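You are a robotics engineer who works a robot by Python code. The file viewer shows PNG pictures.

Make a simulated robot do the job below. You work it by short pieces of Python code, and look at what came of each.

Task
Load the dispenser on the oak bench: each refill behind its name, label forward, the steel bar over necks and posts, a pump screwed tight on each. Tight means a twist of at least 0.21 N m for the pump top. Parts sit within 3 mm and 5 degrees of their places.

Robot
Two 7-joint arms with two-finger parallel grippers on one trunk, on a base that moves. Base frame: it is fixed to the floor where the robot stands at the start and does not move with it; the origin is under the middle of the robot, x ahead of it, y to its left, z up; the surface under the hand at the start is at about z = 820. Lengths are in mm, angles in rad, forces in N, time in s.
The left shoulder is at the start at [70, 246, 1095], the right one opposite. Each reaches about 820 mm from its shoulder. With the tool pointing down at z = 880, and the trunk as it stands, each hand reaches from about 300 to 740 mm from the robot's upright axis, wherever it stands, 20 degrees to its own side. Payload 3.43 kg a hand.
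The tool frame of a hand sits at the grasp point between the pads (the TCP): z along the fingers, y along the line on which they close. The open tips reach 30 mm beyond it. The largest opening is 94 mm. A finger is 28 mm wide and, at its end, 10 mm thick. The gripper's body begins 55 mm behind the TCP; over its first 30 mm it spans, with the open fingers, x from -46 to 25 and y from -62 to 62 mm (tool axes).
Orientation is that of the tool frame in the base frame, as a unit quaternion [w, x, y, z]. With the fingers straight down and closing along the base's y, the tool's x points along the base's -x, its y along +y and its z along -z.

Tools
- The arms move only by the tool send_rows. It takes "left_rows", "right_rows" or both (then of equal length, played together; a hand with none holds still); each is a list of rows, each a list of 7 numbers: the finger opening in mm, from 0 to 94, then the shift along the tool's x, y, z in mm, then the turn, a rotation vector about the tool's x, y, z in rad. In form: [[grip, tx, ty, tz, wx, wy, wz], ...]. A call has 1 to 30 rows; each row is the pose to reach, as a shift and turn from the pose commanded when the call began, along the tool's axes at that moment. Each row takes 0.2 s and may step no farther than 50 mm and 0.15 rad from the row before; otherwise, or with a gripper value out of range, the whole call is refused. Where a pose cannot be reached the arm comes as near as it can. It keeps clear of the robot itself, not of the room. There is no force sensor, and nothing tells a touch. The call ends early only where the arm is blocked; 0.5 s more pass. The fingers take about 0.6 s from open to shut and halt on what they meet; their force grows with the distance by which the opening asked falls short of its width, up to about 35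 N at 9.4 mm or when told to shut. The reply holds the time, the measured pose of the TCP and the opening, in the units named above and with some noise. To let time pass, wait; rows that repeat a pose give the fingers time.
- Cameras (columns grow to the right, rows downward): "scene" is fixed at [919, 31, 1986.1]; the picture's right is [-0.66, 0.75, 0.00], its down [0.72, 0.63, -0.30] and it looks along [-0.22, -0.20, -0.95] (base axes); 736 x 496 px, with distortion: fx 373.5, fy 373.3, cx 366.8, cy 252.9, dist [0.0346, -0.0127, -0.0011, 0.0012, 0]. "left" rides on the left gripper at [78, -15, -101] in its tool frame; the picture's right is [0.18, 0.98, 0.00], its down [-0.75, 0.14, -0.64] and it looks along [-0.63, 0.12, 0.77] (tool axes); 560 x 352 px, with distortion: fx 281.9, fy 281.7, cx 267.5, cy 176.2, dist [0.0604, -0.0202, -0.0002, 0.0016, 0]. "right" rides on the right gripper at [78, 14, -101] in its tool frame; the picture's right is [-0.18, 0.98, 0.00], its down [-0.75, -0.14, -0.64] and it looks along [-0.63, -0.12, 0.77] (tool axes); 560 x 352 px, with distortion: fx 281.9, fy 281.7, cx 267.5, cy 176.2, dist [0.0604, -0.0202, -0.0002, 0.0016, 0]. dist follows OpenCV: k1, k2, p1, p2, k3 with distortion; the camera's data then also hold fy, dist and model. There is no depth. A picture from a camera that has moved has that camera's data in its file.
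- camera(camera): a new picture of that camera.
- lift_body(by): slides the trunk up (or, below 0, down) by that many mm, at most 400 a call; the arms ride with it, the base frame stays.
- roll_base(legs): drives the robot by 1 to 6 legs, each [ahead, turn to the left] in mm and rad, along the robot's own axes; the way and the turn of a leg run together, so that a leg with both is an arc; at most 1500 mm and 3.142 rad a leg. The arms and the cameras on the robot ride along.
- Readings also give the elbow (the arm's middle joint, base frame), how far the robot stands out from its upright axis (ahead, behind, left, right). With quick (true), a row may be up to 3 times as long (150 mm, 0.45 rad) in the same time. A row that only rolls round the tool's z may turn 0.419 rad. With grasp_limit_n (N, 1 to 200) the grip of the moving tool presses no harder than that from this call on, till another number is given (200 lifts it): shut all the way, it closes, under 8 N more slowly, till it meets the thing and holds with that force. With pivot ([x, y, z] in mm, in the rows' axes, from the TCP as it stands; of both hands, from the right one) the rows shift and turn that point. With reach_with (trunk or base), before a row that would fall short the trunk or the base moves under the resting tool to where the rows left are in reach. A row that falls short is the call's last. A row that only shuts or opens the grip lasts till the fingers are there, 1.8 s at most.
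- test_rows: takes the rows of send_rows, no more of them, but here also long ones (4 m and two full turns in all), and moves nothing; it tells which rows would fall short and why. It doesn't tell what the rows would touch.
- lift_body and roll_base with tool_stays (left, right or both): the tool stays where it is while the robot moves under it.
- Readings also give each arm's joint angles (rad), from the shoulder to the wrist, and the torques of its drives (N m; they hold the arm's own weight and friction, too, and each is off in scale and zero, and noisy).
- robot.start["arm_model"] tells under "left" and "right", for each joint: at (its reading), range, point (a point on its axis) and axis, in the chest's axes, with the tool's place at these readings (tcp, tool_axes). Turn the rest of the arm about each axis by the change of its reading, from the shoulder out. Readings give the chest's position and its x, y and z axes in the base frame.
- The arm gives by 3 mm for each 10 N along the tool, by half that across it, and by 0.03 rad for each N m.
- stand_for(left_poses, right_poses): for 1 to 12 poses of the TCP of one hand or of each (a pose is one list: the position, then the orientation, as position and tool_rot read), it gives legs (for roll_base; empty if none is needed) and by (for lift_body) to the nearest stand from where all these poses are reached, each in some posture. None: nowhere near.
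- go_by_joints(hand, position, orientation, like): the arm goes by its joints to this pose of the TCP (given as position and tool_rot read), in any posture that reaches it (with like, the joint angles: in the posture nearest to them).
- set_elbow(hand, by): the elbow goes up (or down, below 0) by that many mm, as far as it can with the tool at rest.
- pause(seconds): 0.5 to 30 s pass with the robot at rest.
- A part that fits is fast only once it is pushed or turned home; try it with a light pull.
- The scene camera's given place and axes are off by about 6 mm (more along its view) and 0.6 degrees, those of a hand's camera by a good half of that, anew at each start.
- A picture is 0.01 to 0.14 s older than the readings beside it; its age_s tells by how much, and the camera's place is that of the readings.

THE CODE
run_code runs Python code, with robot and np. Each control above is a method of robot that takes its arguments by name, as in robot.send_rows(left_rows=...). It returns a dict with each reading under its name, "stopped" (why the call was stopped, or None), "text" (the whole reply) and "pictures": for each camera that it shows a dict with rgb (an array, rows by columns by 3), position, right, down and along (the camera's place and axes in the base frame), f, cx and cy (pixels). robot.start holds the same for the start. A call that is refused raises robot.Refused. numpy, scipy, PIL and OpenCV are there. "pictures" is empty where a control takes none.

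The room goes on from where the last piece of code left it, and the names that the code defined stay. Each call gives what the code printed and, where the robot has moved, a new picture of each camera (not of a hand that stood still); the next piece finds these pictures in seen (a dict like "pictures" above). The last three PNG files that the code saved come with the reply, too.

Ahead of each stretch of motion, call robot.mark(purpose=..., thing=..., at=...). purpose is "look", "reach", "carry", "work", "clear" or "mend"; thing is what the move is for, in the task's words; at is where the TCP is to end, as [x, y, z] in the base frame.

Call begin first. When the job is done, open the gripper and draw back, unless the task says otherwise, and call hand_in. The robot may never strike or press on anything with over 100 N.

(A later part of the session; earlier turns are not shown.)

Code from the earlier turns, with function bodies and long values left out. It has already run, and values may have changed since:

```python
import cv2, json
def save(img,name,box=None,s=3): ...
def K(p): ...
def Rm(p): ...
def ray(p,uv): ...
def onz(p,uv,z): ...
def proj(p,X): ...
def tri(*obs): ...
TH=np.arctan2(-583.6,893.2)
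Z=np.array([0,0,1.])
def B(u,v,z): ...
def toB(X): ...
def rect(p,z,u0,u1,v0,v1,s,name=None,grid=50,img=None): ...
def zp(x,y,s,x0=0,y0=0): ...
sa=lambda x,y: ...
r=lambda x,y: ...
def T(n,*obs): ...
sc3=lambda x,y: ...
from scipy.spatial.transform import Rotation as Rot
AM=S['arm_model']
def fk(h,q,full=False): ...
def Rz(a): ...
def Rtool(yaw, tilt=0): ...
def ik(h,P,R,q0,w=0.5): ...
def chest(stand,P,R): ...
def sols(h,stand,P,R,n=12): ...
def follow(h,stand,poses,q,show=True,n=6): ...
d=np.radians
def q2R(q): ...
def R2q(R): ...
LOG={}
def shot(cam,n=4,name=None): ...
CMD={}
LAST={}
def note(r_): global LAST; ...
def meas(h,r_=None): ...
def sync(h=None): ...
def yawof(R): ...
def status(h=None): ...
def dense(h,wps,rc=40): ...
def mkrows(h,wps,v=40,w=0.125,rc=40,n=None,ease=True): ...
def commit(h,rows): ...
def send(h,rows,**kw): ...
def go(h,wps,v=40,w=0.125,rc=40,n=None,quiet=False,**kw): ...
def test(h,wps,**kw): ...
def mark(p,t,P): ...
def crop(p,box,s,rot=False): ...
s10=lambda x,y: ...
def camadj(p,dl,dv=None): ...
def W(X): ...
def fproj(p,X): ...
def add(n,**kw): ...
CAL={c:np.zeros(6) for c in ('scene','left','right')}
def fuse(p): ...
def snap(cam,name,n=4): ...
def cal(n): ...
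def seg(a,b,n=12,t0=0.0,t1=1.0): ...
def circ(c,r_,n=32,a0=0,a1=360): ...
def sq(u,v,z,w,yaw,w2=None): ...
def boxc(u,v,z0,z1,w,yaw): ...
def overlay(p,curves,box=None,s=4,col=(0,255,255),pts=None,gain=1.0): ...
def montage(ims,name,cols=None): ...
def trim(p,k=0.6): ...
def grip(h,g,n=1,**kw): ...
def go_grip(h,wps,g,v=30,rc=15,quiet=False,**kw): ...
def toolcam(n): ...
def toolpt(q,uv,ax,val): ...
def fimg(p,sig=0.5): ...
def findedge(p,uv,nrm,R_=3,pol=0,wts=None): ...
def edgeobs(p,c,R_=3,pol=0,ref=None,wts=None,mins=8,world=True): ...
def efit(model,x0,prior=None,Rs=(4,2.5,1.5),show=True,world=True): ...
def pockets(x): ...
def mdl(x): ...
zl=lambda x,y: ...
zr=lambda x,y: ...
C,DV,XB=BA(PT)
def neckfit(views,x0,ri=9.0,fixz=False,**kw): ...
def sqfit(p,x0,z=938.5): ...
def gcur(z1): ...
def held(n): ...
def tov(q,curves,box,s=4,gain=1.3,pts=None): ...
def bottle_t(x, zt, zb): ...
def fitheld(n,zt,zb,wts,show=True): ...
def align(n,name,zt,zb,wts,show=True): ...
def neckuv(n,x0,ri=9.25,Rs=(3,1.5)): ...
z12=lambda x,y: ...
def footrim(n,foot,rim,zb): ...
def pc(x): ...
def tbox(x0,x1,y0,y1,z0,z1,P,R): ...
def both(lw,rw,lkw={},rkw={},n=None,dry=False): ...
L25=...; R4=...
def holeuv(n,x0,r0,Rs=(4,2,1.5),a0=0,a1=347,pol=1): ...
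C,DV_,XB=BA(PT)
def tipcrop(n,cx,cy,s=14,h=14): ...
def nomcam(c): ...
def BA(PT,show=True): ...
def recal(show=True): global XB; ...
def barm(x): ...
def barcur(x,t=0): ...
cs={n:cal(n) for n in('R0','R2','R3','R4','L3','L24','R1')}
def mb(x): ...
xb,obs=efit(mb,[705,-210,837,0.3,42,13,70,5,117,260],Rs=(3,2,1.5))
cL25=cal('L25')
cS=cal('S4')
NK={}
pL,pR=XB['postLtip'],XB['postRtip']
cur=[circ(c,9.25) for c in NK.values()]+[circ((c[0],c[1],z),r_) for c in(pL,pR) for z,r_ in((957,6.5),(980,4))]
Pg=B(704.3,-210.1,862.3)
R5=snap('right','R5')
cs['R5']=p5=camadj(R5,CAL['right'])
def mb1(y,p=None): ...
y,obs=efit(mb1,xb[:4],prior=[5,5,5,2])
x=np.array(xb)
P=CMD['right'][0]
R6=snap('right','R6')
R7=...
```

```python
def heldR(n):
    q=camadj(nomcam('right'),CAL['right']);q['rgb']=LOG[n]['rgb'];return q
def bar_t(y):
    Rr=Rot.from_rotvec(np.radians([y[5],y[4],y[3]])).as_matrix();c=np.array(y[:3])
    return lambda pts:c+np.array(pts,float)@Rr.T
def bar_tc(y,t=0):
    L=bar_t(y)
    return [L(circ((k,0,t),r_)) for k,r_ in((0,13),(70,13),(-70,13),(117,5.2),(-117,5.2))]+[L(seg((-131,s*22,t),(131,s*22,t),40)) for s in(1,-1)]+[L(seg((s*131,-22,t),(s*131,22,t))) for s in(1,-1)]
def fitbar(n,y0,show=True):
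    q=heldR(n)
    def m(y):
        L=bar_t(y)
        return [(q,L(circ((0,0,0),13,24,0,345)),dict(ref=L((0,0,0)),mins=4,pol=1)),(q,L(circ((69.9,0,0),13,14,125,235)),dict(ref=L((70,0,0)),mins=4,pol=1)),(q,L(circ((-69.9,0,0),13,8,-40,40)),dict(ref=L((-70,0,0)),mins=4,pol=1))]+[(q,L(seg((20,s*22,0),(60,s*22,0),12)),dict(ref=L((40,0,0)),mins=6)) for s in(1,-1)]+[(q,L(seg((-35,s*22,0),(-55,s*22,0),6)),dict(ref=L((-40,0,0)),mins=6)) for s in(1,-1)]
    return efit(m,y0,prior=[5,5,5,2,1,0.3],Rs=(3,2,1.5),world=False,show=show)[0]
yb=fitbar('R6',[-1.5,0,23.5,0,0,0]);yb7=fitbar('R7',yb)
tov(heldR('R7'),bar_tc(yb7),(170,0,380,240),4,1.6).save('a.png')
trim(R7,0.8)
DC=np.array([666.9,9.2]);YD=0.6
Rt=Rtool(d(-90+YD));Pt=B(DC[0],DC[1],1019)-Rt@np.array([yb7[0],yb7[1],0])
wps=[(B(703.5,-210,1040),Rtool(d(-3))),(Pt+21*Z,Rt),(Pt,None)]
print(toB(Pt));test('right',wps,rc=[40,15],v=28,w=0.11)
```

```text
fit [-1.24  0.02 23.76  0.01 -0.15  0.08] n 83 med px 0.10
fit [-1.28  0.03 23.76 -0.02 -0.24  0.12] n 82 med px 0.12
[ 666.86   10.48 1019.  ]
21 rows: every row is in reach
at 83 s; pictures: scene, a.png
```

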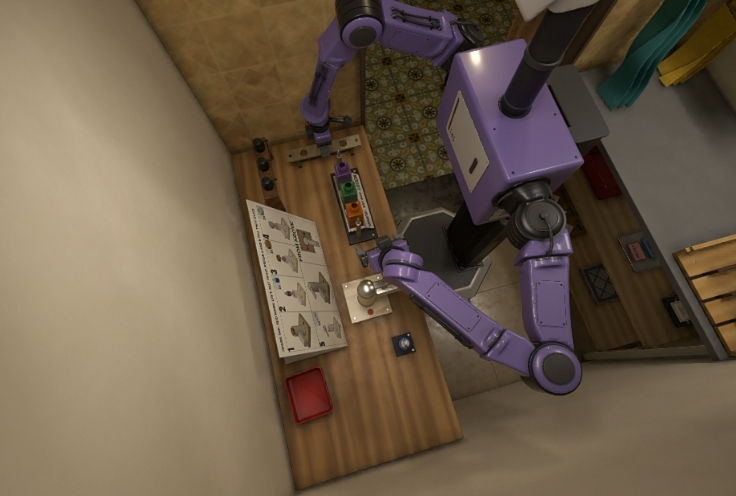

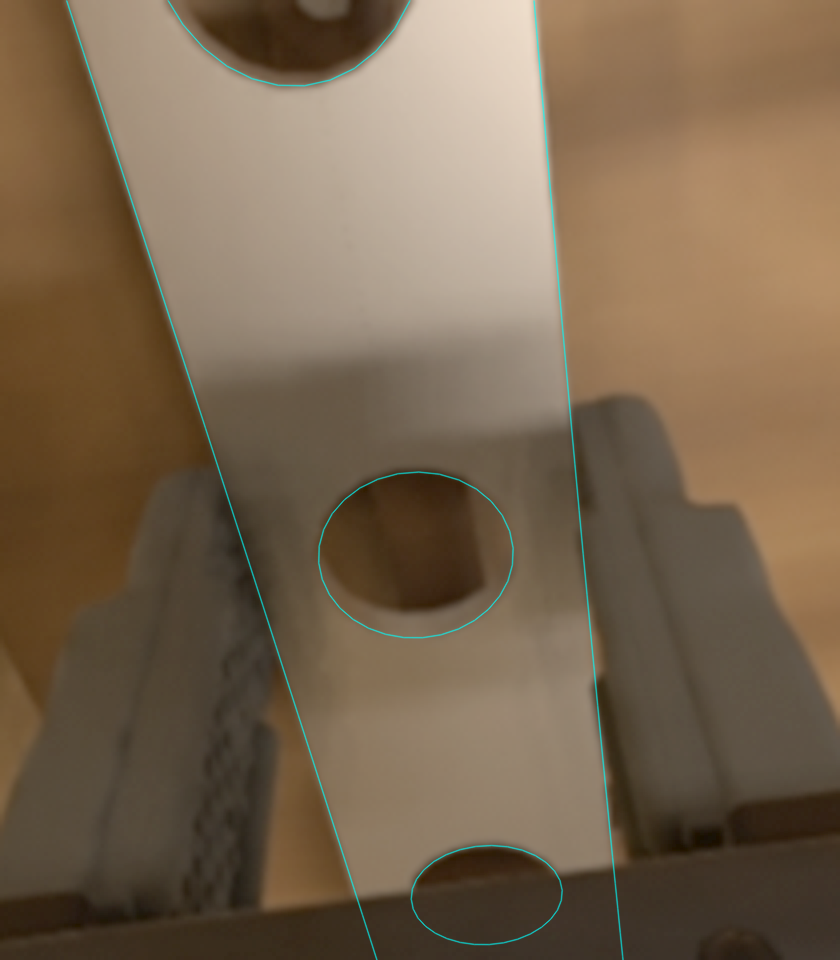

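```python
Pt=Pt+2*Z
wps=[(B(703.5,-210,1042),Rtool(d(-3))),(Pt+21*Z,Rt),(Pt,None)]
mark('carry','steel bar',Pt)
go('right',wps,rc=[40,15],v=28,w=0.11)
R8=snap('right','R8');print(toB(R8['TP']));L26=snap('left','L26');S5=snap('scene','S5');DV['S5']=DV['S0']
save(R8['rgb'],'a.png',None,2.5);crop(L26,(180,60,340,220),7,True).save('b.png')
```

```text
STOPPED: stopped in row 1 (right hand): the arm was blocked; the commanded pose is now the measured one 
 time_s: 85.3
left_position: [677.3, -133.5, 1068.7]
left_tool_rot: [0.164, 0.804, 0.51, -0.257]
left_grip_width: 93.9
left_joint angles: [1.454, 1.365, 1.63, 2.358, 1.485, 1.18, 2.288]
left_joint torques: [8.33, 1.33, 6.82, -1.03, 0.4, -0.34, -0.03]
left_elbow: [686.3, 292.5, 1235.2]
right_position: [474.7, -559.5, 886.4]
right_tool_rot: [-0.007, 0.275, 0.961, -0.008]
right_grip_width: 43.6
right_joint angles: [2.189, 0.403, 0.056, 1.881, -0.698, -0.463, 0.569]
right_joint torques: [15.64, 4.81, 2.73, -2.08, 0.18, 0.12, -0.3]
right_elbow: [332.3, -528.2, 1373.2]
right joints allow a turn about the tool's z of: [3.84, -4.014]
trunk travel left (down, up): [-824.0, 16.0]
robot x, y, heading: [270.5, -59.9, -0.575]
stands out: [504.0, 272.0, 602.0, 410.0]
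chest position: [275.9, -53.1, 1244.0]
chest axes: [[0.8384, -0.545, -0.0007], [0.545, 0.8384, -0.0106], [0.0064, 0.0085, 0.9999]]
stopped in row 1 (right hand): the arm was blocked; the commanded pose is now the measured one
right t 85.3 uvz [ 703.43 -208.73  886.4 ] yaw 1.2 zax [-0.5  -1.11] dP [  36.57 -219.21 -134.6 ] dR(deg) [-0.48  1.27 90.62] grip 43.6
   q [2.189, 0.403, 0.056, 1.881, -0.698, -0.463, 0.569] tau [15.64, 4.81, 2.73, -2.08, 0.18, 0.12, -0.3] elbow [ 567. -260. 1373.]
STOPPED stopped in row 1 (right hand): the arm was blocked; the commanded pose is now the measured one
[ 702.61 -208.4   886.32]
at 85 s; pictures: scene, left, a.png, b.png
```

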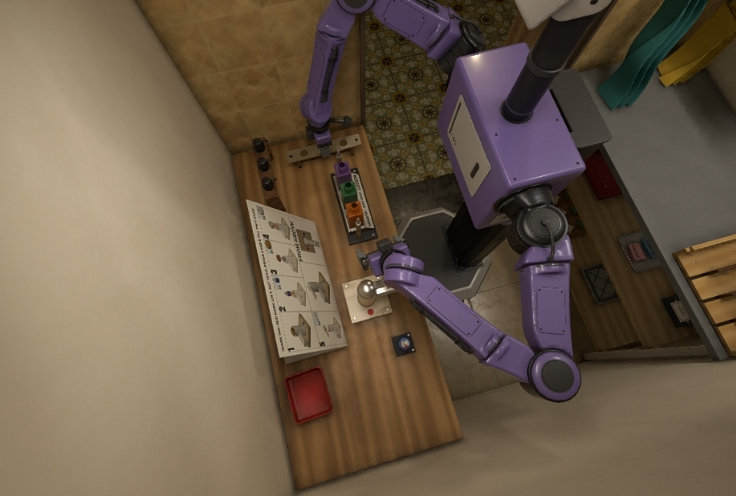

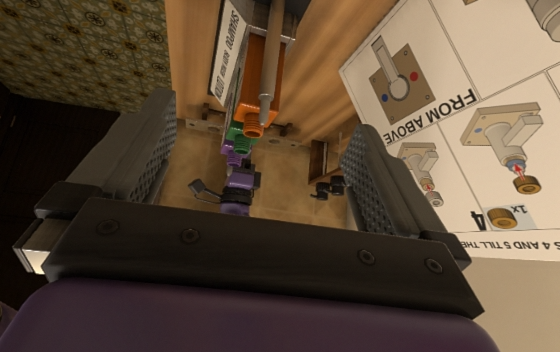

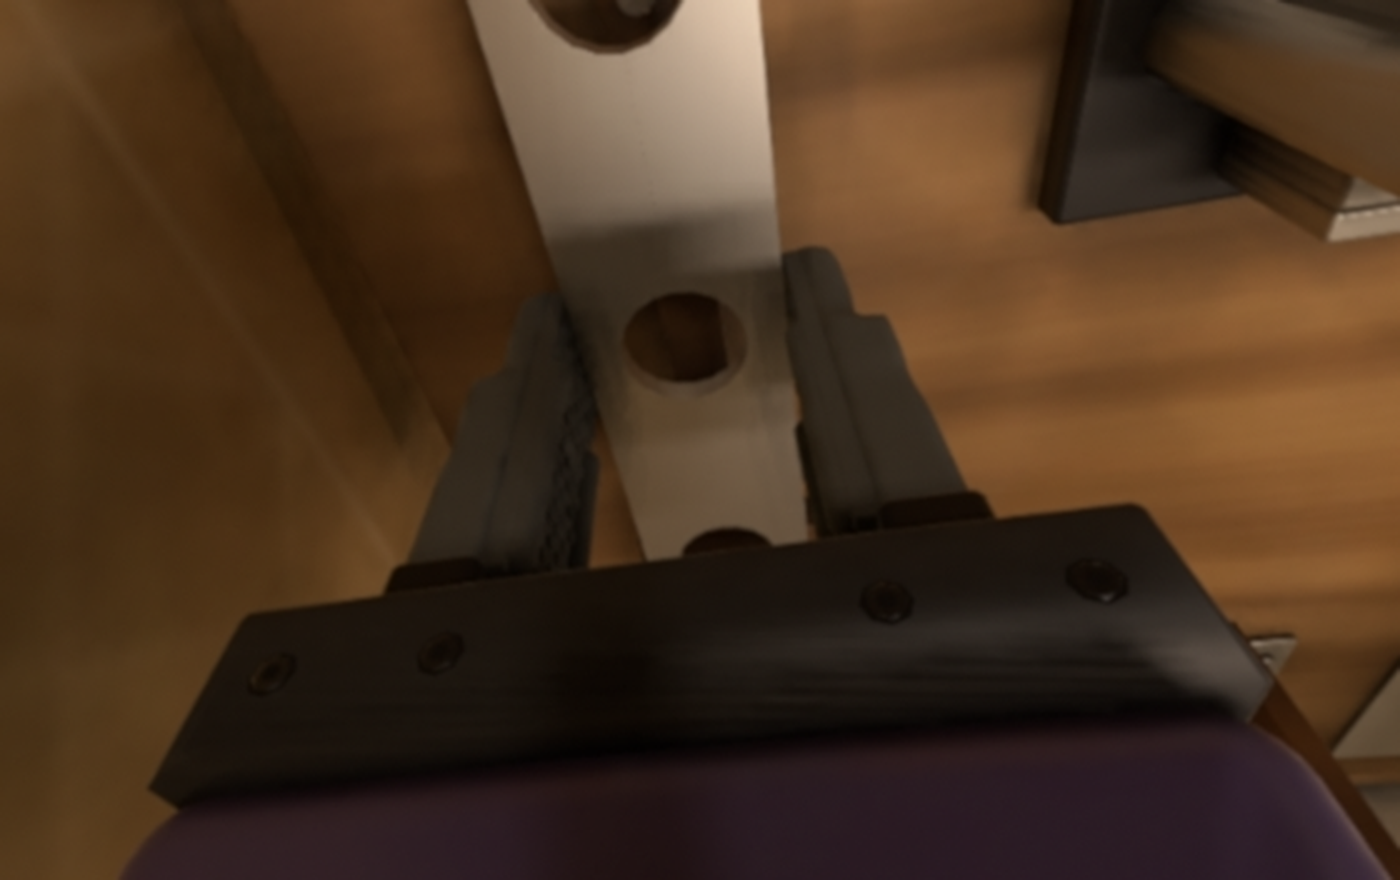

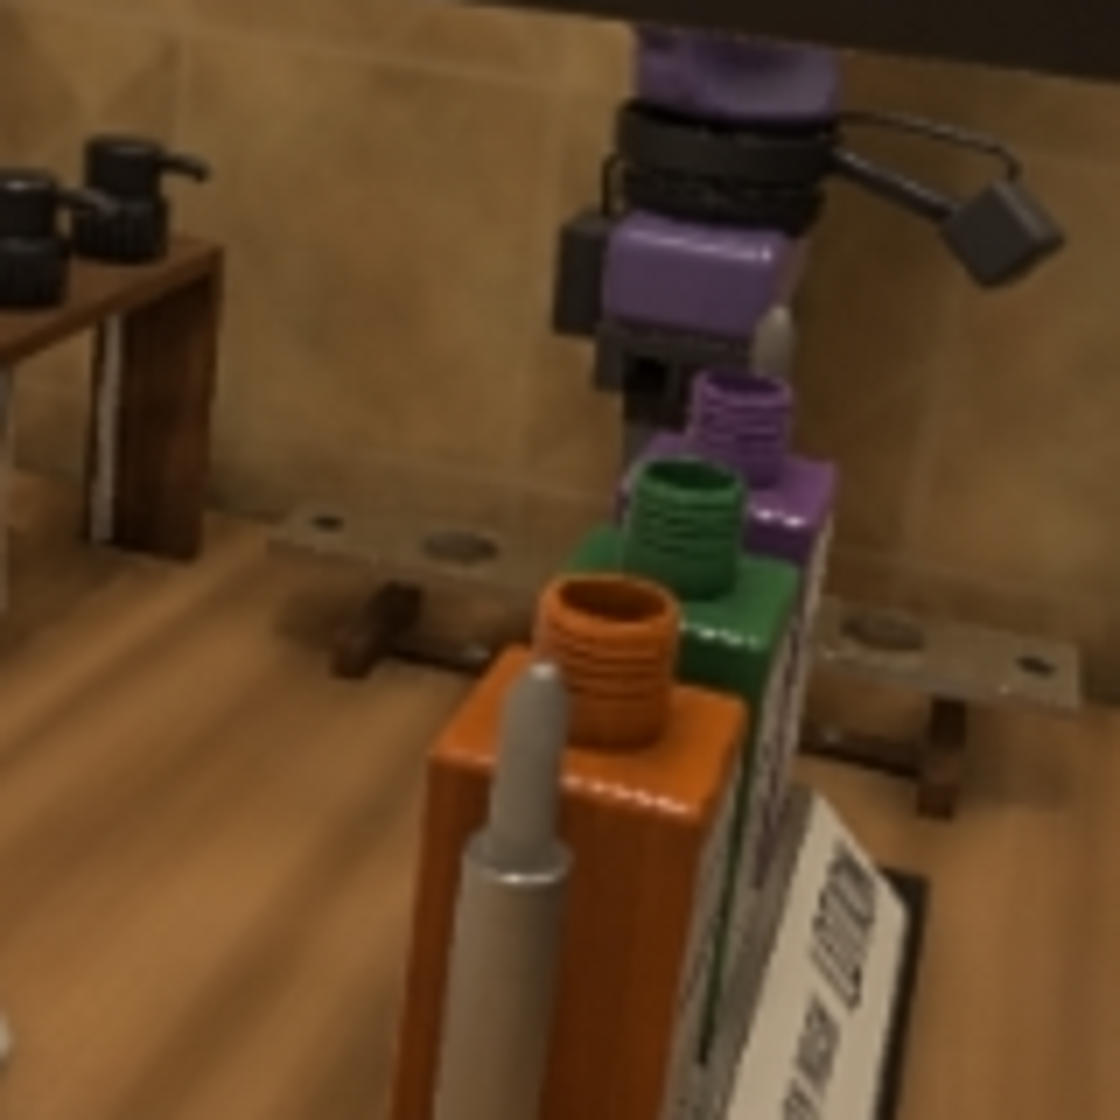

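```python
sync('right')
q=np.array(LAST['right_joint angles']);P_,R_=fk('right',q)
st=(258.7,96.5,0,1243.3)
def elb(h,st,q): return toB(B(st[0],st[1],st[3])+Rz(TH+st[2])@fk(h,q,True)[2][3])
def swivel(h,q,step):
    J=np.zeros((6,7));p0,r0=fk(h,q)
    for i in range(7):
        dq=np.zeros(7);dq[i]=1e-4;p,r_=fk(h,q+dq);J[:,i]=np.r_[p-p0,300*Rot.from_matrix(r_@r0.T).as_rotvec()]/1e-4
    return np.linalg.svd(J)[2][-1]
qq=q.copy();prev=None
for k in range(10):
    nv=swivel('right',qq,0)
    if (prev is None and nv[1]>0) or (prev is not None and nv@prev<0): nv=-nv
    prev=nv;print(qq,np.round(elb('right',st,qq)));qq=ik('right',P_,R_,qq+0.22*nv,0.5)[0]
mark('mend','steel bar',CMD['right'][0])
note(robot.set_elbow(hand='right',by=25));print(LAST['text']);status()
```

```text
[ 2.19  0.4   0.06  1.88 -0.7  -0.46  0.57] [ 563. -262. 1374.]
[ 2.19  0.34  0.01  1.88 -0.55 -0.42  0.44] [ 568. -245. 1378.]
[ 2.19  0.28 -0.02  1.88 -0.39 -0.38  0.3 ] [ 572. -230. 1381.]
[ 2.19  0.23 -0.05  1.88 -0.23 -0.36  0.17] [ 575. -216. 1383.]
[ 2.19  0.18 -0.08  1.88 -0.07 -0.35  0.03] [ 578. -203. 1383.]
[ 2.18  0.13 -0.11  1.88  0.09 -0.35 -0.11] [ 580. -191. 1384.]
[ 2.18  0.09 -0.13  1.88  0.26 -0.35 -0.24] [ 582. -179. 1383.]
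[ 2.17  0.04 -0.16  1.88  0.43 -0.36 -0.37] [ 584. -166. 1382.]
[ 2.16 -0.01 -0.19  1.88  0.59 -0.39 -0.5 ] [ 586. -152. 1380.]
[ 2.15 -0.07 -0.23  1.88  0.76 -0.42 -0.61] [ 587. -137. 1377.]
time_s: 86.0
left_position: [678.7, -131.7, 1068.4]
left_tool_rot: [0.164, 0.803, 0.51, -0.26]
left_grip_width: 93.9
left_joint angles: [1.452, 1.367, 1.63, 2.356, 1.485, 1.178, 2.285]
left_joint torques: [8.43, 0.59, 6.38, -0.63, 0.33, -0.34, -0.01]
left_elbow: [690.1, 293.9, 1234.7]
right_position: [475.9, -558.1, 887.3]
right_tool_rot: [-0.007, 0.274, 0.962, -0.01]
right_grip_width: 43.6
right_joint angles: [2.187, 0.412, 0.065, 1.883, -0.73, -0.469, 0.599]
right_joint torques: [12.05, 5.7, 3.25, -2.76, -0.1, -0.13, -0.01]
right_elbow: [327.5, -528.2, 1373.2]
right hand out of reach, approached as far as the arm can: row 1
trunk travel left (down, up): [-824.0, 16.0]
robot x, y, heading: [270.8, -60.0, -0.575]
stands out: [504.0, 272.0, 604.0, 411.0]
chest position: [277.3, -50.2, 1245.3]
chest axes: [[0.8388, -0.5444, -0.0009], [0.5444, 0.8388, -0.0119], [0.0072, 0.0095, 0.9999]]
left t 86.0 uvz [ 640.21  260.98 1068.4 ] yaw -82.0 zax [  4.56 -33.22] dP [ 0.21 10.98 -3.6 ] dR(deg) [-0.82 -0.01 -0.03] grip 93.9
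   q [1.452, 1.367, 1.63, 2.356, 1.485, 1.178, 2.285] tau [8.43, 0.59, 6.38, -0.63, 0.33, -0.34, -0.01] elbow [ 417.  624. 1235.]
right t 86.0 uvz [ 703.67 -206.91  887.3 ] yaw 1.4 zax [-0.43 -1.33] dP [0.24 1.83 0.9 ] dR(deg) [-0.22 -0.07  0.14] grip 43.6
   q [2.187, 0.412, 0.065, 1.883, -0.73, -0.469, 0.599] tau [12.05, 5.7, 3.25, -2.76, -0.1, -0.13, -0.01] elbow [ 563. -263. 1373.]
at 86 s; pictures: scene
```

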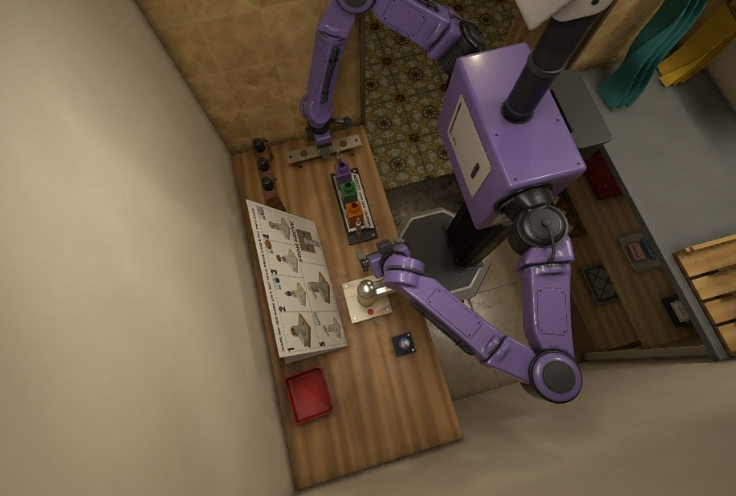

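```python
q=np.array(LAST['right_joint angles'])
Ptw=B(700,-198,950);Rtw=Rtool(0)
qlike=np.array([2.3,-0.02,-0.16,1.95,0.55,-0.5,-0.42])
qt,e=ik('right',*chest(st,Ptw,Rtw),qlike,0.5);print(qt,e,elb('right',st,qt))
for s in np.linspace(0,1,9):
    qq=q+(qt-q)*s;p,r_=fk('right',qq);Rw=Rz(TH)@r_
    print(np.round(toB(B(st[0],st[1],st[3])+Rz(TH)@p)),'yaw %.1f'%np.degrees(yawof(Rw)),np.degrees(toB(Rw[:,2])[:2]),np.round(elb('right',st,qq)))
```

```text
[ 2.38 -0.08 -0.18  2.    0.57 -0.5  -0.36] 0.0001703019725262816 [ 549.02 -132.46 1432.64]
[ 702. -217.  882.] yaw 1.3 [-0.39 -0.63] [ 563. -264. 1373.]
[ 696. -212.  889.] yaw 1.7 [-2.16 -0.61] [ 565. -248. 1382.]
[ 691. -209.  896.] yaw 1.9 [-3.49 -0.52] [ 565. -232. 1391.]
[ 688. -206.  904.] yaw 1.9 [-4.31 -0.39] [ 565. -216. 1400.]
[ 687. -203.  912.] yaw 1.7 [-4.61 -0.23] [ 564. -200. 1408.]
[ 687. -201.  921.] yaw 1.4 [-4.34 -0.06] [ 561. -183. 1415.]
[ 690. -199.  930.] yaw 1.0 [-3.49  0.06] [ 558. -166. 1422.]
[ 694. -198.  940.] yaw 0.5 [-2.05  0.1 ] [ 554. -149. 1427.]
[ 700. -198.  950.] yaw 0.0 [0. 0.] [ 549. -132. 1433.]
at 86 s; pictures: none, as the robot has not moved
```

```python
mark('mend','steel bar',Ptw)
note(robot.go_by_joints(hand='right',position=[float(x) for x in Ptw],orientation=[float(x) for x in R2q(Rtw)],like=[float(x) for x in qt]))
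print(LAST['text']);CMD['right']=(Ptw,Rtw);status();print('chest',toB(LAST['chest position']))
R9=snap('right','R9');print(toB(R9['TP']));fitbar('R9',yb7)
```

```text
time_s: 88.0
left_position: [672.7, -140.4, 1071.0]
left_tool_rot: [0.162, 0.805, 0.511, -0.254]
left_grip_width: 93.9
left_joint angles: [1.452, 1.374, 1.63, 2.358, 1.492, 1.178, 2.278]
left_joint torques: [8.23, 1.6, 6.61, -0.71, 0.4, -0.28, -0.06]
left_elbow: [684.0, 292.8, 1236.9]
right_position: [477.0, -547.8, 950.4]
right_tool_rot: [-0.002, 0.283, 0.959, -0.001]
right_grip_width: 43.6
right_joint angles: [2.386, -0.052, -0.166, 2.004, 0.496, -0.487, -0.305]
right_joint torques: [13.76, -0.55, -1.4, -3.6, -0.24, -0.13, 0.07]
right_elbow: [383.4, -420.5, 1435.5]
trunk travel left (down, up): [-824.0, 16.0]
robot x, y, heading: [270.7, -60.0, -0.575]
stands out: [496.0, 272.0, 591.0, 350.0]
chest position: [269.7, -61.7, 1243.8]
chest axes: [[0.8388, -0.5445, -0.0001], [0.5445, 0.8388, 0.0001], [0.0001, -0.0002, 1.0]]
left t 88.0 uvz [ 639.94  250.42 1071.  ] yaw -82.1 zax [  4.64 -32.59] dP [-0.06  0.42 -1.  ] dR(deg) [-0.06 -0.08 -0.  ] grip 93.9
   q [1.452, 1.374, 1.63, 2.358, 1.492, 1.178, 2.278] tau [8.23, 1.6, 6.61, -0.71, 0.4, -0.28, -0.06] elbow [ 412.  619. 1237.]
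right t 88.0 uvz [ 698.95 -197.68  950.4 ] yaw 0.3 zax [-0.19 -0.18] dP [-1.05  0.32  0.4 ] dR(deg) [-0.18  0.19  0.28] grip 43.6
   q [2.386, -0.052, -0.166, 2.004, 0.496, -0.487, -0.305] tau [13.76, -0.55, -1.4, -3.6, -0.24, -0.13, 0.07] elbow [ 551. -142. 1436.]
chest [ 259.53   95.87 1243.8 ]
[ 699.07 -197.42  949.87]
fit [-1.19  0.01 23.82 -0.01 -0.12  0.03] n 73 med px 0.10
at 88 s; pictures: scene, right, left
```

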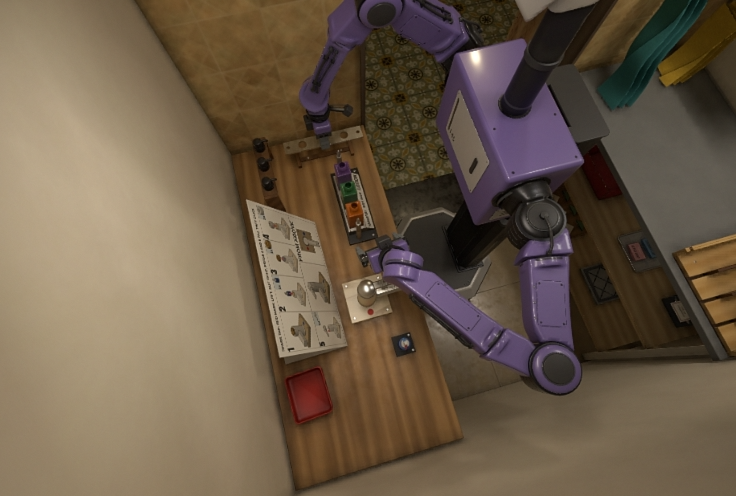

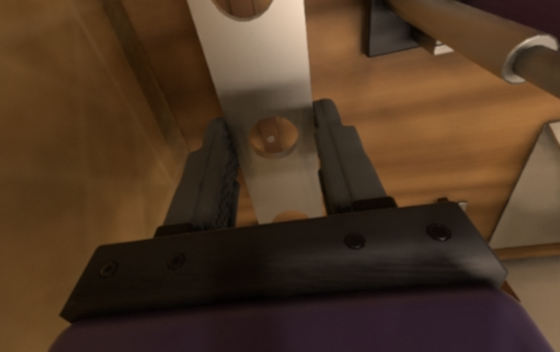

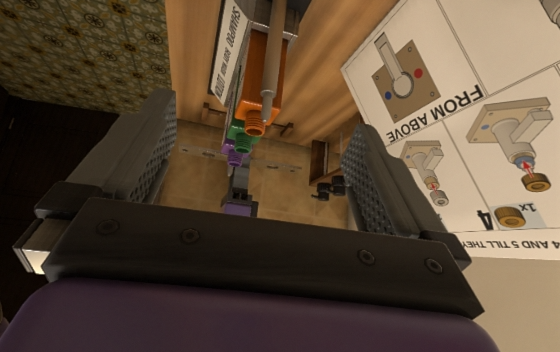

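```python
st=(259.2,96.2,0,1243.5)
def wpt(st,p): return toB(B(st[0],st[1],st[3])+Rz(TH+st[2])@p)
def wallc(q,st=st):
    pts=[wpt(st,p) for p in fk('right',q,True)[2]];X=np.r_[seg(pts[1],pts[3],10),seg(pts[3],pts[5],10)]
    return np.min(np.hypot(np.maximum(532-X[:,0],0),np.maximum(X[:,1]+297,0)))
RG=np.array(AM['right']['range'])
def marg(q): return np.minimum(q-RG[:,0],RG[:,1]-q)[:6]
def circle(P,R,q0,st=st,n=14,step=0.2):
    p,r_=chest(st,P,R);q0,e=ik('right',p,r_,q0,0.3);out=[q0] if e<1 else []
    for sg in (1,-1):
        qq=q0.copy();prev=None
        for k in range(n):
            nv=swivel('right',qq,0)
            if (prev is None and nv[2]*sg<0) or (prev is not None and nv@prev<0): nv=-nv
            prev=nv;qn,e=ik('right',p,r_,qq+step*nv,0.3)
            if e>1 or np.linalg.norm(qn-qq)<0.03: break
            qq=qn;out=out+[qq] if sg>0 else [qq]+out
    return out
qn=np.array(LAST['right_joint angles'])
for nm,P_,yw in [('bar hover',B(667,10,1030),-90),('shampoo hi',B(666,79,1150),0),('lotion hi',B(668,-60,1150),0),('lotion',B(668,-60,1000),0),('pump far',B(897,-190,1000),0),('pump near hi',B(897,-52,1150),0)]:
    print(nm)
    q0=qn.copy();q0[6]-=d(yw)
    for qq in circle(P_,Rtool(d(yw)),q0,step=0.3,n=9): print('  ',qq,np.round(elb('right',st,qq)),'wall %.0f marg %.2f'%(wallc(qq),marg(qq).min()))
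t=robot.test_rows(right_rows=[[0,0,0,-20,0,0,0]]);print({k:v for k,v in t.items() if k!='pictures'})
```

```text
bar hover
   [ 2.74 -0.35  0.34  2.06  0.48 -0.7   1.95] [ 460.  -41. 1480.] wall 243 marg 0.05
   [ 2.7  -0.25  0.38  2.06  0.26 -0.68  2.12] [ 473.  -68. 1483.] wall 228 marg 0.15
   [ 2.66 -0.15  0.42  2.06  0.05 -0.68  2.29] [ 486.  -95. 1483.] wall 206 marg 0.25
   [ 2.61 -0.05  0.47  2.06 -0.16 -0.71  2.47] [ 499. -122. 1479.] wall 178 marg 0.35
   [ 2.55  0.06  0.52  2.06 -0.35 -0.76  2.64] [ 512. -151. 1470.] wall 147 marg 0.41
   [ 2.48  0.17  0.59  2.06 -0.53 -0.84  2.81] [ 525. -182. 1456.] wall 115 marg 0.45
   [ 2.4   0.27  0.67  2.06 -0.67 -0.94  2.95] [ 537. -210. 1438.] wall 87 marg 0.45
shampoo hi
   [ 2.92 -0.23  0.54  1.88  0.4  -1.12  0.83] [ 416.  -68. 1509.] wall 246 marg 0.05
   [ 2.84 -0.11  0.61  1.88  0.2  -1.12  0.98] [ 438. -100. 1509.] wall 218 marg 0.13
   [ 2.75  0.    0.69  1.88  0.02 -1.15  1.14] [ 461. -131. 1503.] wall 181 marg 0.22
   [ 2.65  0.11  0.79  1.88 -0.15 -1.21  1.3 ] [ 484. -160. 1490.] wall 145 marg 0.32
   [ 2.54  0.21  0.9   1.88 -0.3  -1.3   1.46] [ 508. -187. 1470.] wall 113 marg 0.43
   [ 2.41  0.29  1.02  1.88 -0.42 -1.41  1.6 ] [ 531. -210. 1445.] wall 87 marg 0.56
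   [ 2.27  0.36  1.16  1.88 -0.52 -1.54  1.74] [ 551. -228. 1415.] wall 69 marg 0.64
   [ 2.12  0.41  1.31  1.88 -0.59 -1.69  1.87] [ 569. -240. 1381.] wall 57 marg 0.64
   [ 1.96  0.44  1.46  1.88 -0.63 -1.84  1.99] [ 584. -247. 1345.] wall 50 marg 0.64
   [ 1.81  0.44  1.61  1.88 -0.65 -2.01  2.11] [ 595. -248. 1309.] wall 49 marg 0.64
lotion hi
   [ 2.92  0.22  0.38  2.1  -0.06 -1.1   0.85] [ 419. -202. 1515.] wall 139 marg 0.05
   [ 2.85  0.36  0.47  2.1  -0.22 -1.17  1.02] [ 433. -239. 1500.] wall 107 marg 0.12
   [ 2.77  0.49  0.57  2.1  -0.35 -1.27  1.18] [ 448. -272. 1479.] wall 76 marg 0.20
   [ 2.66  0.61  0.69  2.1  -0.45 -1.38  1.33] [ 464. -301. 1452.] wall 51 marg 0.31
   [ 2.53  0.72  0.84  2.1  -0.53 -1.51  1.46] [ 478. -324. 1423.] wall 33 marg 0.41
   [ 2.38  0.8   1.    2.1  -0.58 -1.64  1.58] [ 491. -341. 1392.] wall 19 marg 0.41
   [ 2.22  0.86  1.17  2.1  -0.61 -1.77  1.69] [ 503. -352. 1361.] wall 10 marg 0.41
   [ 2.05  0.89  1.36  2.1  -0.62 -1.9   1.78] [ 513. -358. 1332.] wall 2 marg 0.41
   [ 1.88  0.91  1.54  2.1  -0.62 -2.03  1.88] [ 521. -360. 1304.] wall 0 marg 0.41
   [ 1.71  0.9   1.72  2.1  -0.61 -2.17  1.98] [ 529. -359. 1276.] wall 0 marg 0.41
lotion
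   [ 2.66 -0.35  0.14  2.14  0.65 -0.59  0.  ] [ 481.  -46. 1469.] wall 236 marg 0.05
   [ 2.65 -0.33  0.15  2.14  0.61 -0.58  0.03] [ 483.  -51. 1470.] wall 234 marg 0.07
   [ 2.64 -0.24  0.18  2.14  0.39 -0.55  0.19] [ 490.  -77. 1474.] wall 218 marg 0.17
   [ 2.62 -0.15  0.22  2.14  0.17 -0.54  0.37] [ 497. -102. 1476.] wall 197 marg 0.26
   [ 2.6  -0.06  0.25  2.14 -0.05 -0.54  0.55] [ 504. -126. 1475.] wall 173 marg 0.34
   [ 2.57  0.04  0.29  2.14 -0.26 -0.57  0.74] [ 510. -152. 1472.] wall 147 marg 0.38
   [ 2.54  0.14  0.34  2.14 -0.46 -0.63  0.92] [ 516. -180. 1464.] wall 118 marg 0.38
   [ 2.49  0.25  0.4   2.14 -0.64 -0.71  1.09] [ 523. -211. 1452.] wall 86 marg 0.38
   [ 2.43  0.38  0.48  2.14 -0.79 -0.83  1.25] [ 528. -245. 1433.] wall 52 marg 0.38
   [ 2.34  0.51  0.58  2.14 -0.91 -0.97  1.38] [ 533. -278. 1407.] wall 19 marg 0.38
   [ 2.23  0.64  0.7   2.14 -0.99 -1.13  1.49] [ 536. -307. 1375.] wall 0 marg 0.38
pump far
   [ 1.85 -0.35 -0.82  1.04  1.37 -1.4  -0.06] [ 603.  -71. 1301.] wall 107 marg 0.05
   [ 1.9  -0.3  -0.68  1.04  1.21 -1.34 -0.04] [ 604.  -83. 1313.] wall 107 marg 0.10
   [ 1.96 -0.22 -0.51  1.04  0.99 -1.27  0.  ] [ 604. -101. 1327.] wall 107 marg 0.18
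   [ 2.   -0.13 -0.35  1.04  0.78 -1.22  0.07] [ 603. -122. 1338.] wall 107 marg 0.27
   [ 2.02 -0.04 -0.2   1.04  0.56 -1.18  0.15] [ 602. -144. 1344.] wall 107 marg 0.36
   [ 2.04  0.05 -0.04  1.04  0.34 -1.17  0.24] [ 601. -167. 1346.] wall 107 marg 0.46
   [ 2.03  0.15  0.11  1.04  0.13 -1.18  0.34] [ 599. -190. 1345.] wall 107 marg 0.55
   [ 2.01  0.25  0.27  1.04 -0.08 -1.21  0.45] [ 597. -213. 1339.] wall 84 marg 0.65
   [ 1.98  0.34  0.44  1.04 -0.27 -1.26  0.55] [ 594. -235. 1328.] wall 62 marg 0.74
   [ 1.92  0.43  0.62  1.04 -0.45 -1.33  0.65] [ 592. -254. 1314.] wall 43 marg 0.83
   [ 1.85  0.5   0.82  1.04 -0.61 -1.42  0.74] [ 589. -270. 1296.] wall 27 marg 0.90
   [ 1.76  0.56  1.02  1.04 -0.75 -1.52  0.82] [ 586. -283. 1276.] wall 14 marg 0.96
   [ 1.65  0.6   1.23  1.04 -0.88 -1.62  0.88] [ 583. -291. 1255.] wall 6 marg 1.00
   [ 1.54  0.62  1.45  1.04 -0.99 -1.73  0.94] [ 581. -295. 1232.] wall 2 marg 1.00
pump near hi
   [ 2.22 -0.35 -0.3   0.93  0.94 -1.61  0.46] [ 565.  -59. 1388.] wall 210 marg 0.05
   [ 2.23 -0.33 -0.25  0.93  0.88 -1.6   0.48] [ 565.  -64. 1390.] wall 207 marg 0.08
   [ 2.25 -0.23 -0.07  0.93  0.67 -1.57  0.54] [ 568.  -85. 1397.] wall 195 marg 0.17
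   [ 2.25 -0.14  0.1   0.93  0.47 -1.55  0.62] [ 571. -107. 1399.] wall 180 marg 0.26
   [ 2.23 -0.04  0.27  0.93  0.26 -1.56  0.72] [ 575. -130. 1397.] wall 163 marg 0.36
   [ 2.19  0.05  0.45  0.93  0.07 -1.6   0.81] [ 580. -151. 1391.] wall 146 marg 0.45
   [ 2.14  0.13  0.64  0.93 -0.11 -1.65  0.91] [ 586. -171. 1380.] wall 126 marg 0.53
   [ 2.07  0.21  0.83  0.93 -0.28 -1.72  1.01] [ 591. -188. 1365.] wall 109 marg 0.61
   [ 1.99  0.27  1.03  0.93 -0.43 -1.82  1.1 ] [ 596. -201. 1347.] wall 96 marg 0.67
   [ 1.9   0.31  1.23  0.93 -0.56 -1.92  1.2 ] [ 601. -211. 1326.] wall 86 marg 0.71
   [ 1.8   0.33  1.44  0.93 -0.68 -2.04  1.28] [ 606. -216. 1305.] wall 81 marg 0.73
   [ 1.7   0.33  1.65  0.93 -0.79 -2.17  1.36] [ 610. -216. 1282.] wall 81 marg 0.70
{'stopped': None, 'text': 'every row is in reach', 'every row is in reach': ''}
at 88 s; pictures: scene
```

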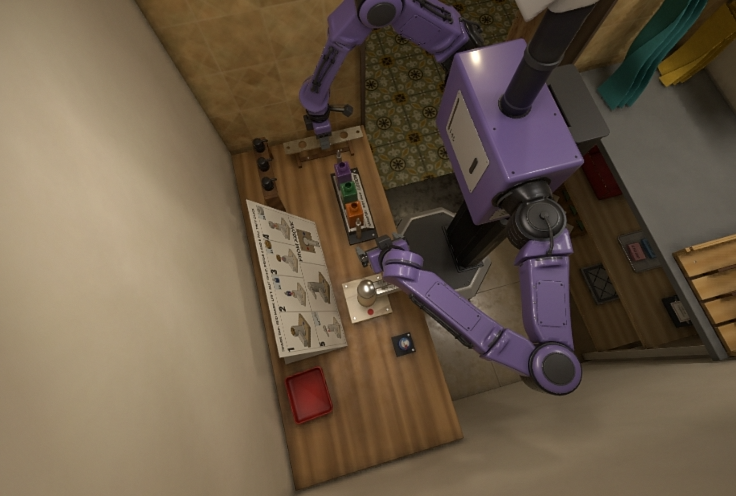

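```python
def minnorm(q,poses,n=8,show=True):
    """follow the poses as the arm's own solver roughly would; report the least margins"""
    p0,r0=fk('right',q);mm=9;wc=999
    for P_,R_ in poses:
        p,r_=chest(st,P_,R_);rv=Rot.from_matrix(r_@r0.T).as_rotvec()
        for s in np.linspace(0,1,n+1)[1:]:
            q,e=ik('right',p0+(p-p0)*s,Rot.from_rotvec(rv*s).as_matrix()@r0,q,1.0);mm=min(mm,marg(q).min());wc=min(wc,wallc(q))
        p0,r0=p,r_
    if show: print('minnorm end',q,np.round(elb('right',st,q)),'least margin %.2f wall %.0f'%(mm,wc))
    return q
def jline(q0,q1,pts,n=9):
    for s in np.linspace(0,1,n):
        qq=q0+(q1-q0)*s;p,r_=fk('right',qq);Rw=Rz(TH)@r_;Pw=B(st[0],st[1],st[3])+Rz(TH)@p
        print(np.round(toB(Pw)),'yaw %.0f'%np.degrees(yawof(Rw)),'tilt',np.round(np.degrees(toB(Rw[:,2])[:2]),1),'wall %.0f'%wallc(qq),[np.round(toB(Pw+Rw@np.array(x,float))) for x in pts])
qa=minnorm(qn,[(B(699,-197,1045),Rtool(0))])
Pt=B(DC[0],DC[1],1030)-Rt@np.array([yb7[0],yb7[1],0])
qb,e=ik('right',*chest(st,Pt,Rt),np.array([2.63,-0.1,0.44,2.06,-0.05,-0.69,2.38]),0.5);print(qb)
jline(qa,qb,[(131,0,29),(-131,0,29)])
minnorm(qb,[(Pt-45*Z,Rt)])
```

```text
minnorm end [ 2.66 -0.12 -0.2   2.06  0.52 -0.75 -0.19] [ 488. -122. 1485.] least margin 0.28 wall 99
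[ 2.63 -0.1   0.44  2.06 -0.06 -0.69  2.37]
[ 699. -197. 1045.] yaw 0 tilt [0. 0.] wall 100 [array([ 568., -197., 1016.]), array([ 830., -197., 1016.])]
[ 698. -172. 1039.] yaw -11 tilt [-1.1 -0.2] wall 126 [array([ 569., -146., 1013.]), array([ 826., -197., 1008.])]
[ 696. -146. 1034.] yaw -22 tilt [-1.9 -0.5] wall 153 [array([ 574.,  -96., 1009.]), array([ 816., -196., 1002.])]
[ 693. -120. 1031.] yaw -34 tilt [-2.3 -0.7] wall 179 [array([ 583.,  -48., 1005.]), array([ 801., -193.,  998.])]
[ 690.  -95. 1028.] yaw -45 tilt [-2.4 -0.9] wall 185 [array([ 595.,   -3., 1002.]), array([ 781., -187.,  997.])]
[ 685.  -69. 1027.] yaw -56 tilt [-2.2 -1. ] wall 188 [array([611.,  39., 999.]), array([ 758., -178.,  997.])]
[ 680.  -42. 1027.] yaw -67 tilt [-1.7 -0.9] wall 189 [array([628.,  78., 997.]), array([ 730., -163.,  998.])]
[ 674.  -16. 1028.] yaw -78 tilt [-0.9 -0.6] wall 191 [array([647., 112., 998.]), array([ 700., -145., 1000.])]
[ 667.   10. 1030.] yaw -89 tilt [-0. -0.] wall 192 [array([ 665.,  141., 1001.]), array([ 668., -121., 1001.])]
minnorm end [ 2.52 -0.16  0.41  2.04 -0.1  -0.56  2.35] [ 518.  -92. 1458.] least margin 0.24 wall 193
at 88 s; pictures: none, as the robot has not moved
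```

```python
def gbj(P_,R_,like):
    note(robot.go_by_joints(hand='right',position=[float(x) for x in P_],orientation=[float(x) for x in R2q(R_)],like=[float(x) for x in like]))
    CMD['right']=(np.array(P_),R_);status('right');print('   wall %.0f'%wallc(np.array(LAST['right_joint angles'])))
    if LAST['stopped']: print(LAST['text']);sync('right')
Pt=B(DC[0],DC[1],1034)-Rt@np.array([yb7[0],yb7[1],0])
mark('carry','steel bar',Pt)
go('right',[(B(700,-198,1052),None)],v=30)
if not LAST['stopped'] and wallc(np.array(LAST['right_joint angles']))>80:
    qb,e=ik('right',*chest(st,Pt,Rt),qb,0.5)
    gbj(Pt,Rt,qb)
    R10=snap('right','R10');print(toB(R10['TP']));L27=snap('left','L27');S6=snap('scene','S6');DV['S6']=DV['S0']
    yb10=fitbar('R10',yb7)
    save(R10['rgb'],'a.png',None,2.5);crop(L27,(180,60,340,220),7,True).save('b.png')
```

```text
right t 89.5 uvz [ 701.23 -197.15 1050.7 ] yaw 0.3 zax [-0.3  -0.21] dP [ 1.23  0.85 -1.3 ] dR(deg) [-0.21  0.3   0.28] grip 43.6
   q [2.67, -0.126, -0.204, 2.059, 0.527, -0.771, -0.188] tau [12.59, -0.11, -1.92, -4.87, -0.13, -0.12, 0.08] elbow [ 486. -119. 1488.]
right t 92.6 uvz [ 666.15   10.48 1033.8 ] yaw -89.4 zax [0.21 0.15] dP [-0.7 -0.  -0.2] dR(deg) [ 0.15 -0.21  0.05] grip 43.6
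   q [2.651, -0.105, 0.438, 2.065, -0.026, -0.689, 2.346] tau [11.85, 3.64, 1.07, -4.75, -0.04, -0.06, -0.02] elbow [ 492. -108. 1484.]
   wall 195
[ 666.17   11.38 1033.07]
fit [-1.22  0.   24.06  0.02 -0.06  0.2 ] n 85 med px 0.13
at 93 s; pictures: scene, right, a.png, b.png
```

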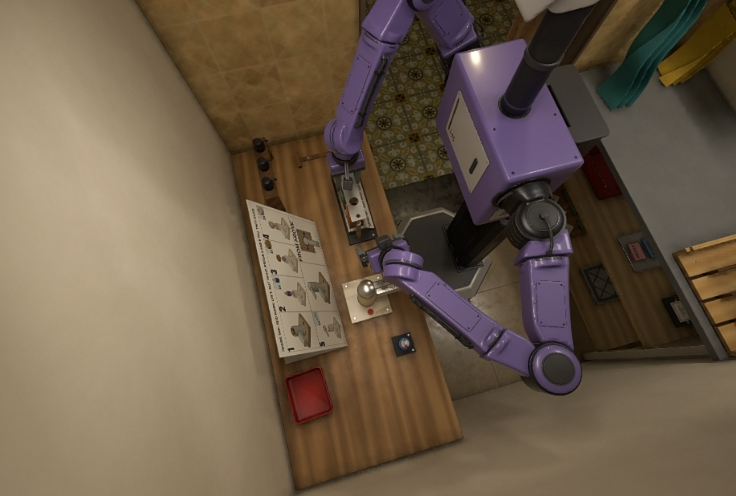

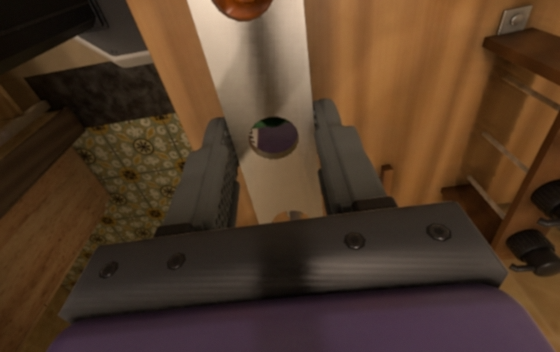

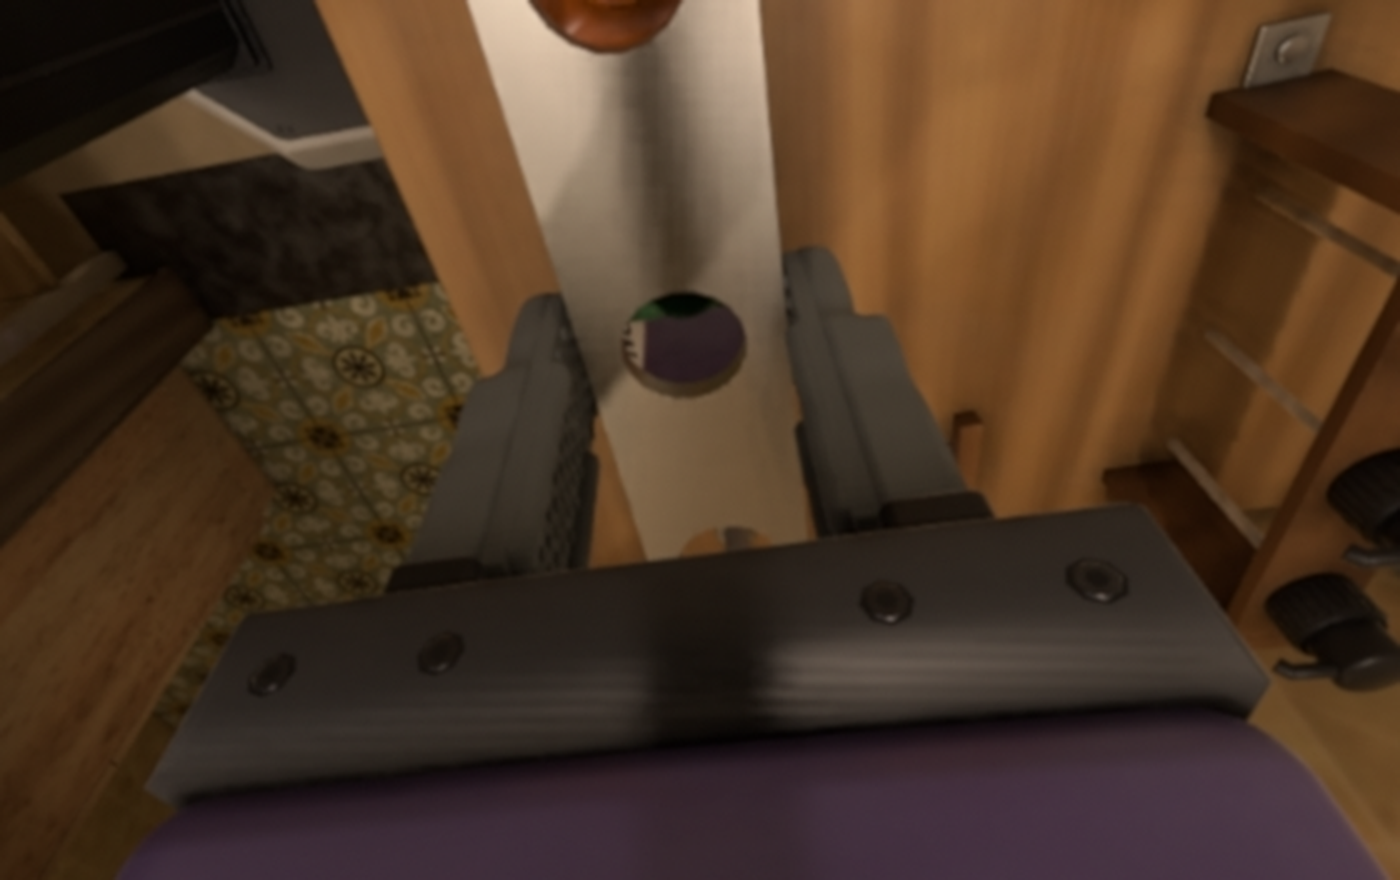

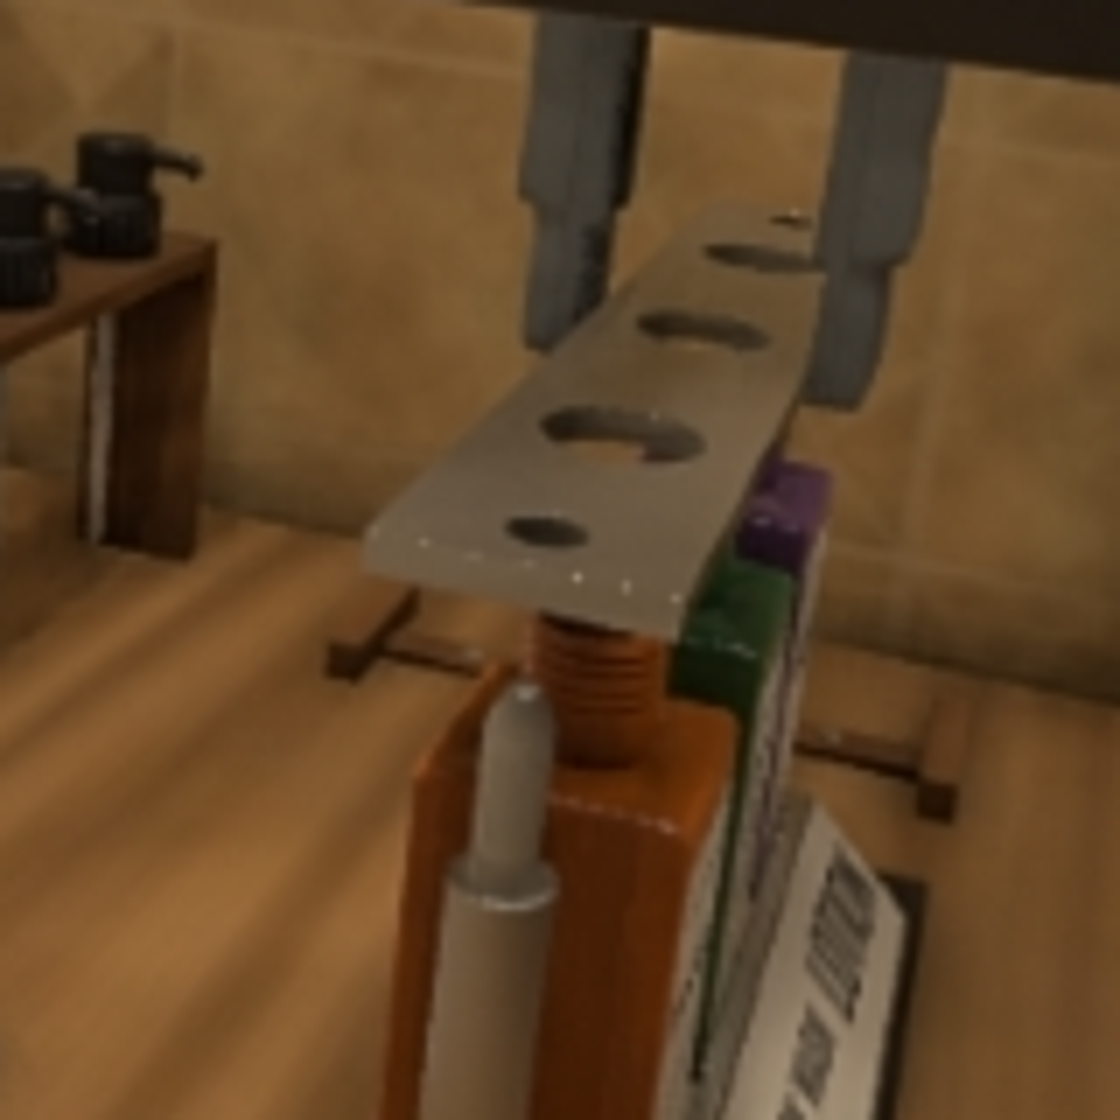

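```python
def gray(p): return cv2.cvtColor(p['rgb'],cv2.COLOR_RGB2GRAY).astype('f4')
def shift(a,b,box):
    x0,y0,x1,y1=box;A=gray(a)[y0:y1,x0:x1];Bm=gray(b)[y0:y1,x0:x1];w=np.eye(2,3,dtype='f4')
    cc,w=cv2.findTransformECC(A,Bm,w,cv2.MOTION_TRANSLATION,(3,100,1e-5),None,3);return w[:,2].copy(),cc
for bx in [(365,30,440,110),(470,110,555,230),(20,5,150,80),(212,5,300,70)]: print(shift(L25,L27,bx))
def watch(n):
    p=dict(cal('L25'));p['rgb']=LOG[n]['rgb'];p.pop('_f0.5',None)
    s_=np.mean([shift(L25,LOG[n],bx)[0] for bx in [(365,30,440,110),(212,5,300,70)]],0);p['cx']+=s_[0];p['cy']+=s_[1];return p
pw=watch('L27')
def bar_w(p,y): return [toB(p['TP']+c@p['TR'].T) for c in bar_tc(y)]
hc=toB(R10['TP']+bar_t(yb10)([(k,0,0) for k in(117,70,0,-70,-117)])@R10['TR'].T);print('holes by the right hand\n',hc)
def mw(y):
    L=lambda k:np.array([y[0],y[1],y[2]])+Rz(d(y[3]))@np.array([0,k,0])+np.array([0,0,k*y[4]/100])
    return [(pw,circ(L(k),r_,20,0,342),dict(pol=1,ref=L(k),mins=4)) for k,r_ in((117,y[5]),(70,13),(0,13),(-70,13))]+[(cal('S6'),circ(L(k),r_,12,0,330),dict(pol=1,ref=L(k),mins=4)) for k,r_ in((70,12.3),)]
yw,obs=efit(mw,[hc[2,0],hc[2,1],hc[2,2],0.6,0,5.2],prior=[3,3,3,1,1,.5],Rs=(2.5,1.5))
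cur=bar_w(R10,yb10)+[seg(pL,pL+[0,0,25]),seg(pR,pR+[0,0,25])]
montage([overlay(pw,cur,(215,100,300,200),9,gain=1.5),overlay(cal('S6'),cur,(330,160,380,235),11,gain=1.3)],'a.png')
print(pL,pR)
```

```text
(array([ 0.32, -0.16], dtype=float32), 0.9665098180969581)
(array([ 0.37, -0.06], dtype=float32), 0.9633334322404511)
(array([-0.23, -0.3 ], dtype=float32), 0.9752193612232282)
(array([ 0.07, -0.61], dtype=float32), 0.980821183611553)
holes by the right hand
 [[ 664.94  127.24 1009.32]
 [ 665.47   80.24 1009.19]
 [ 666.27   10.25 1009.01]
 [ 667.07  -59.75 1008.82]
 [ 667.61 -106.74 1008.69]]
fit [ 666.37    9.77 1010.34    0.42    0.14    5.33] n 94 med px 0.08
[665.66 126.06 985.74] [ 668.12 -107.69  985.04]
at 93 s; pictures: a.png
```

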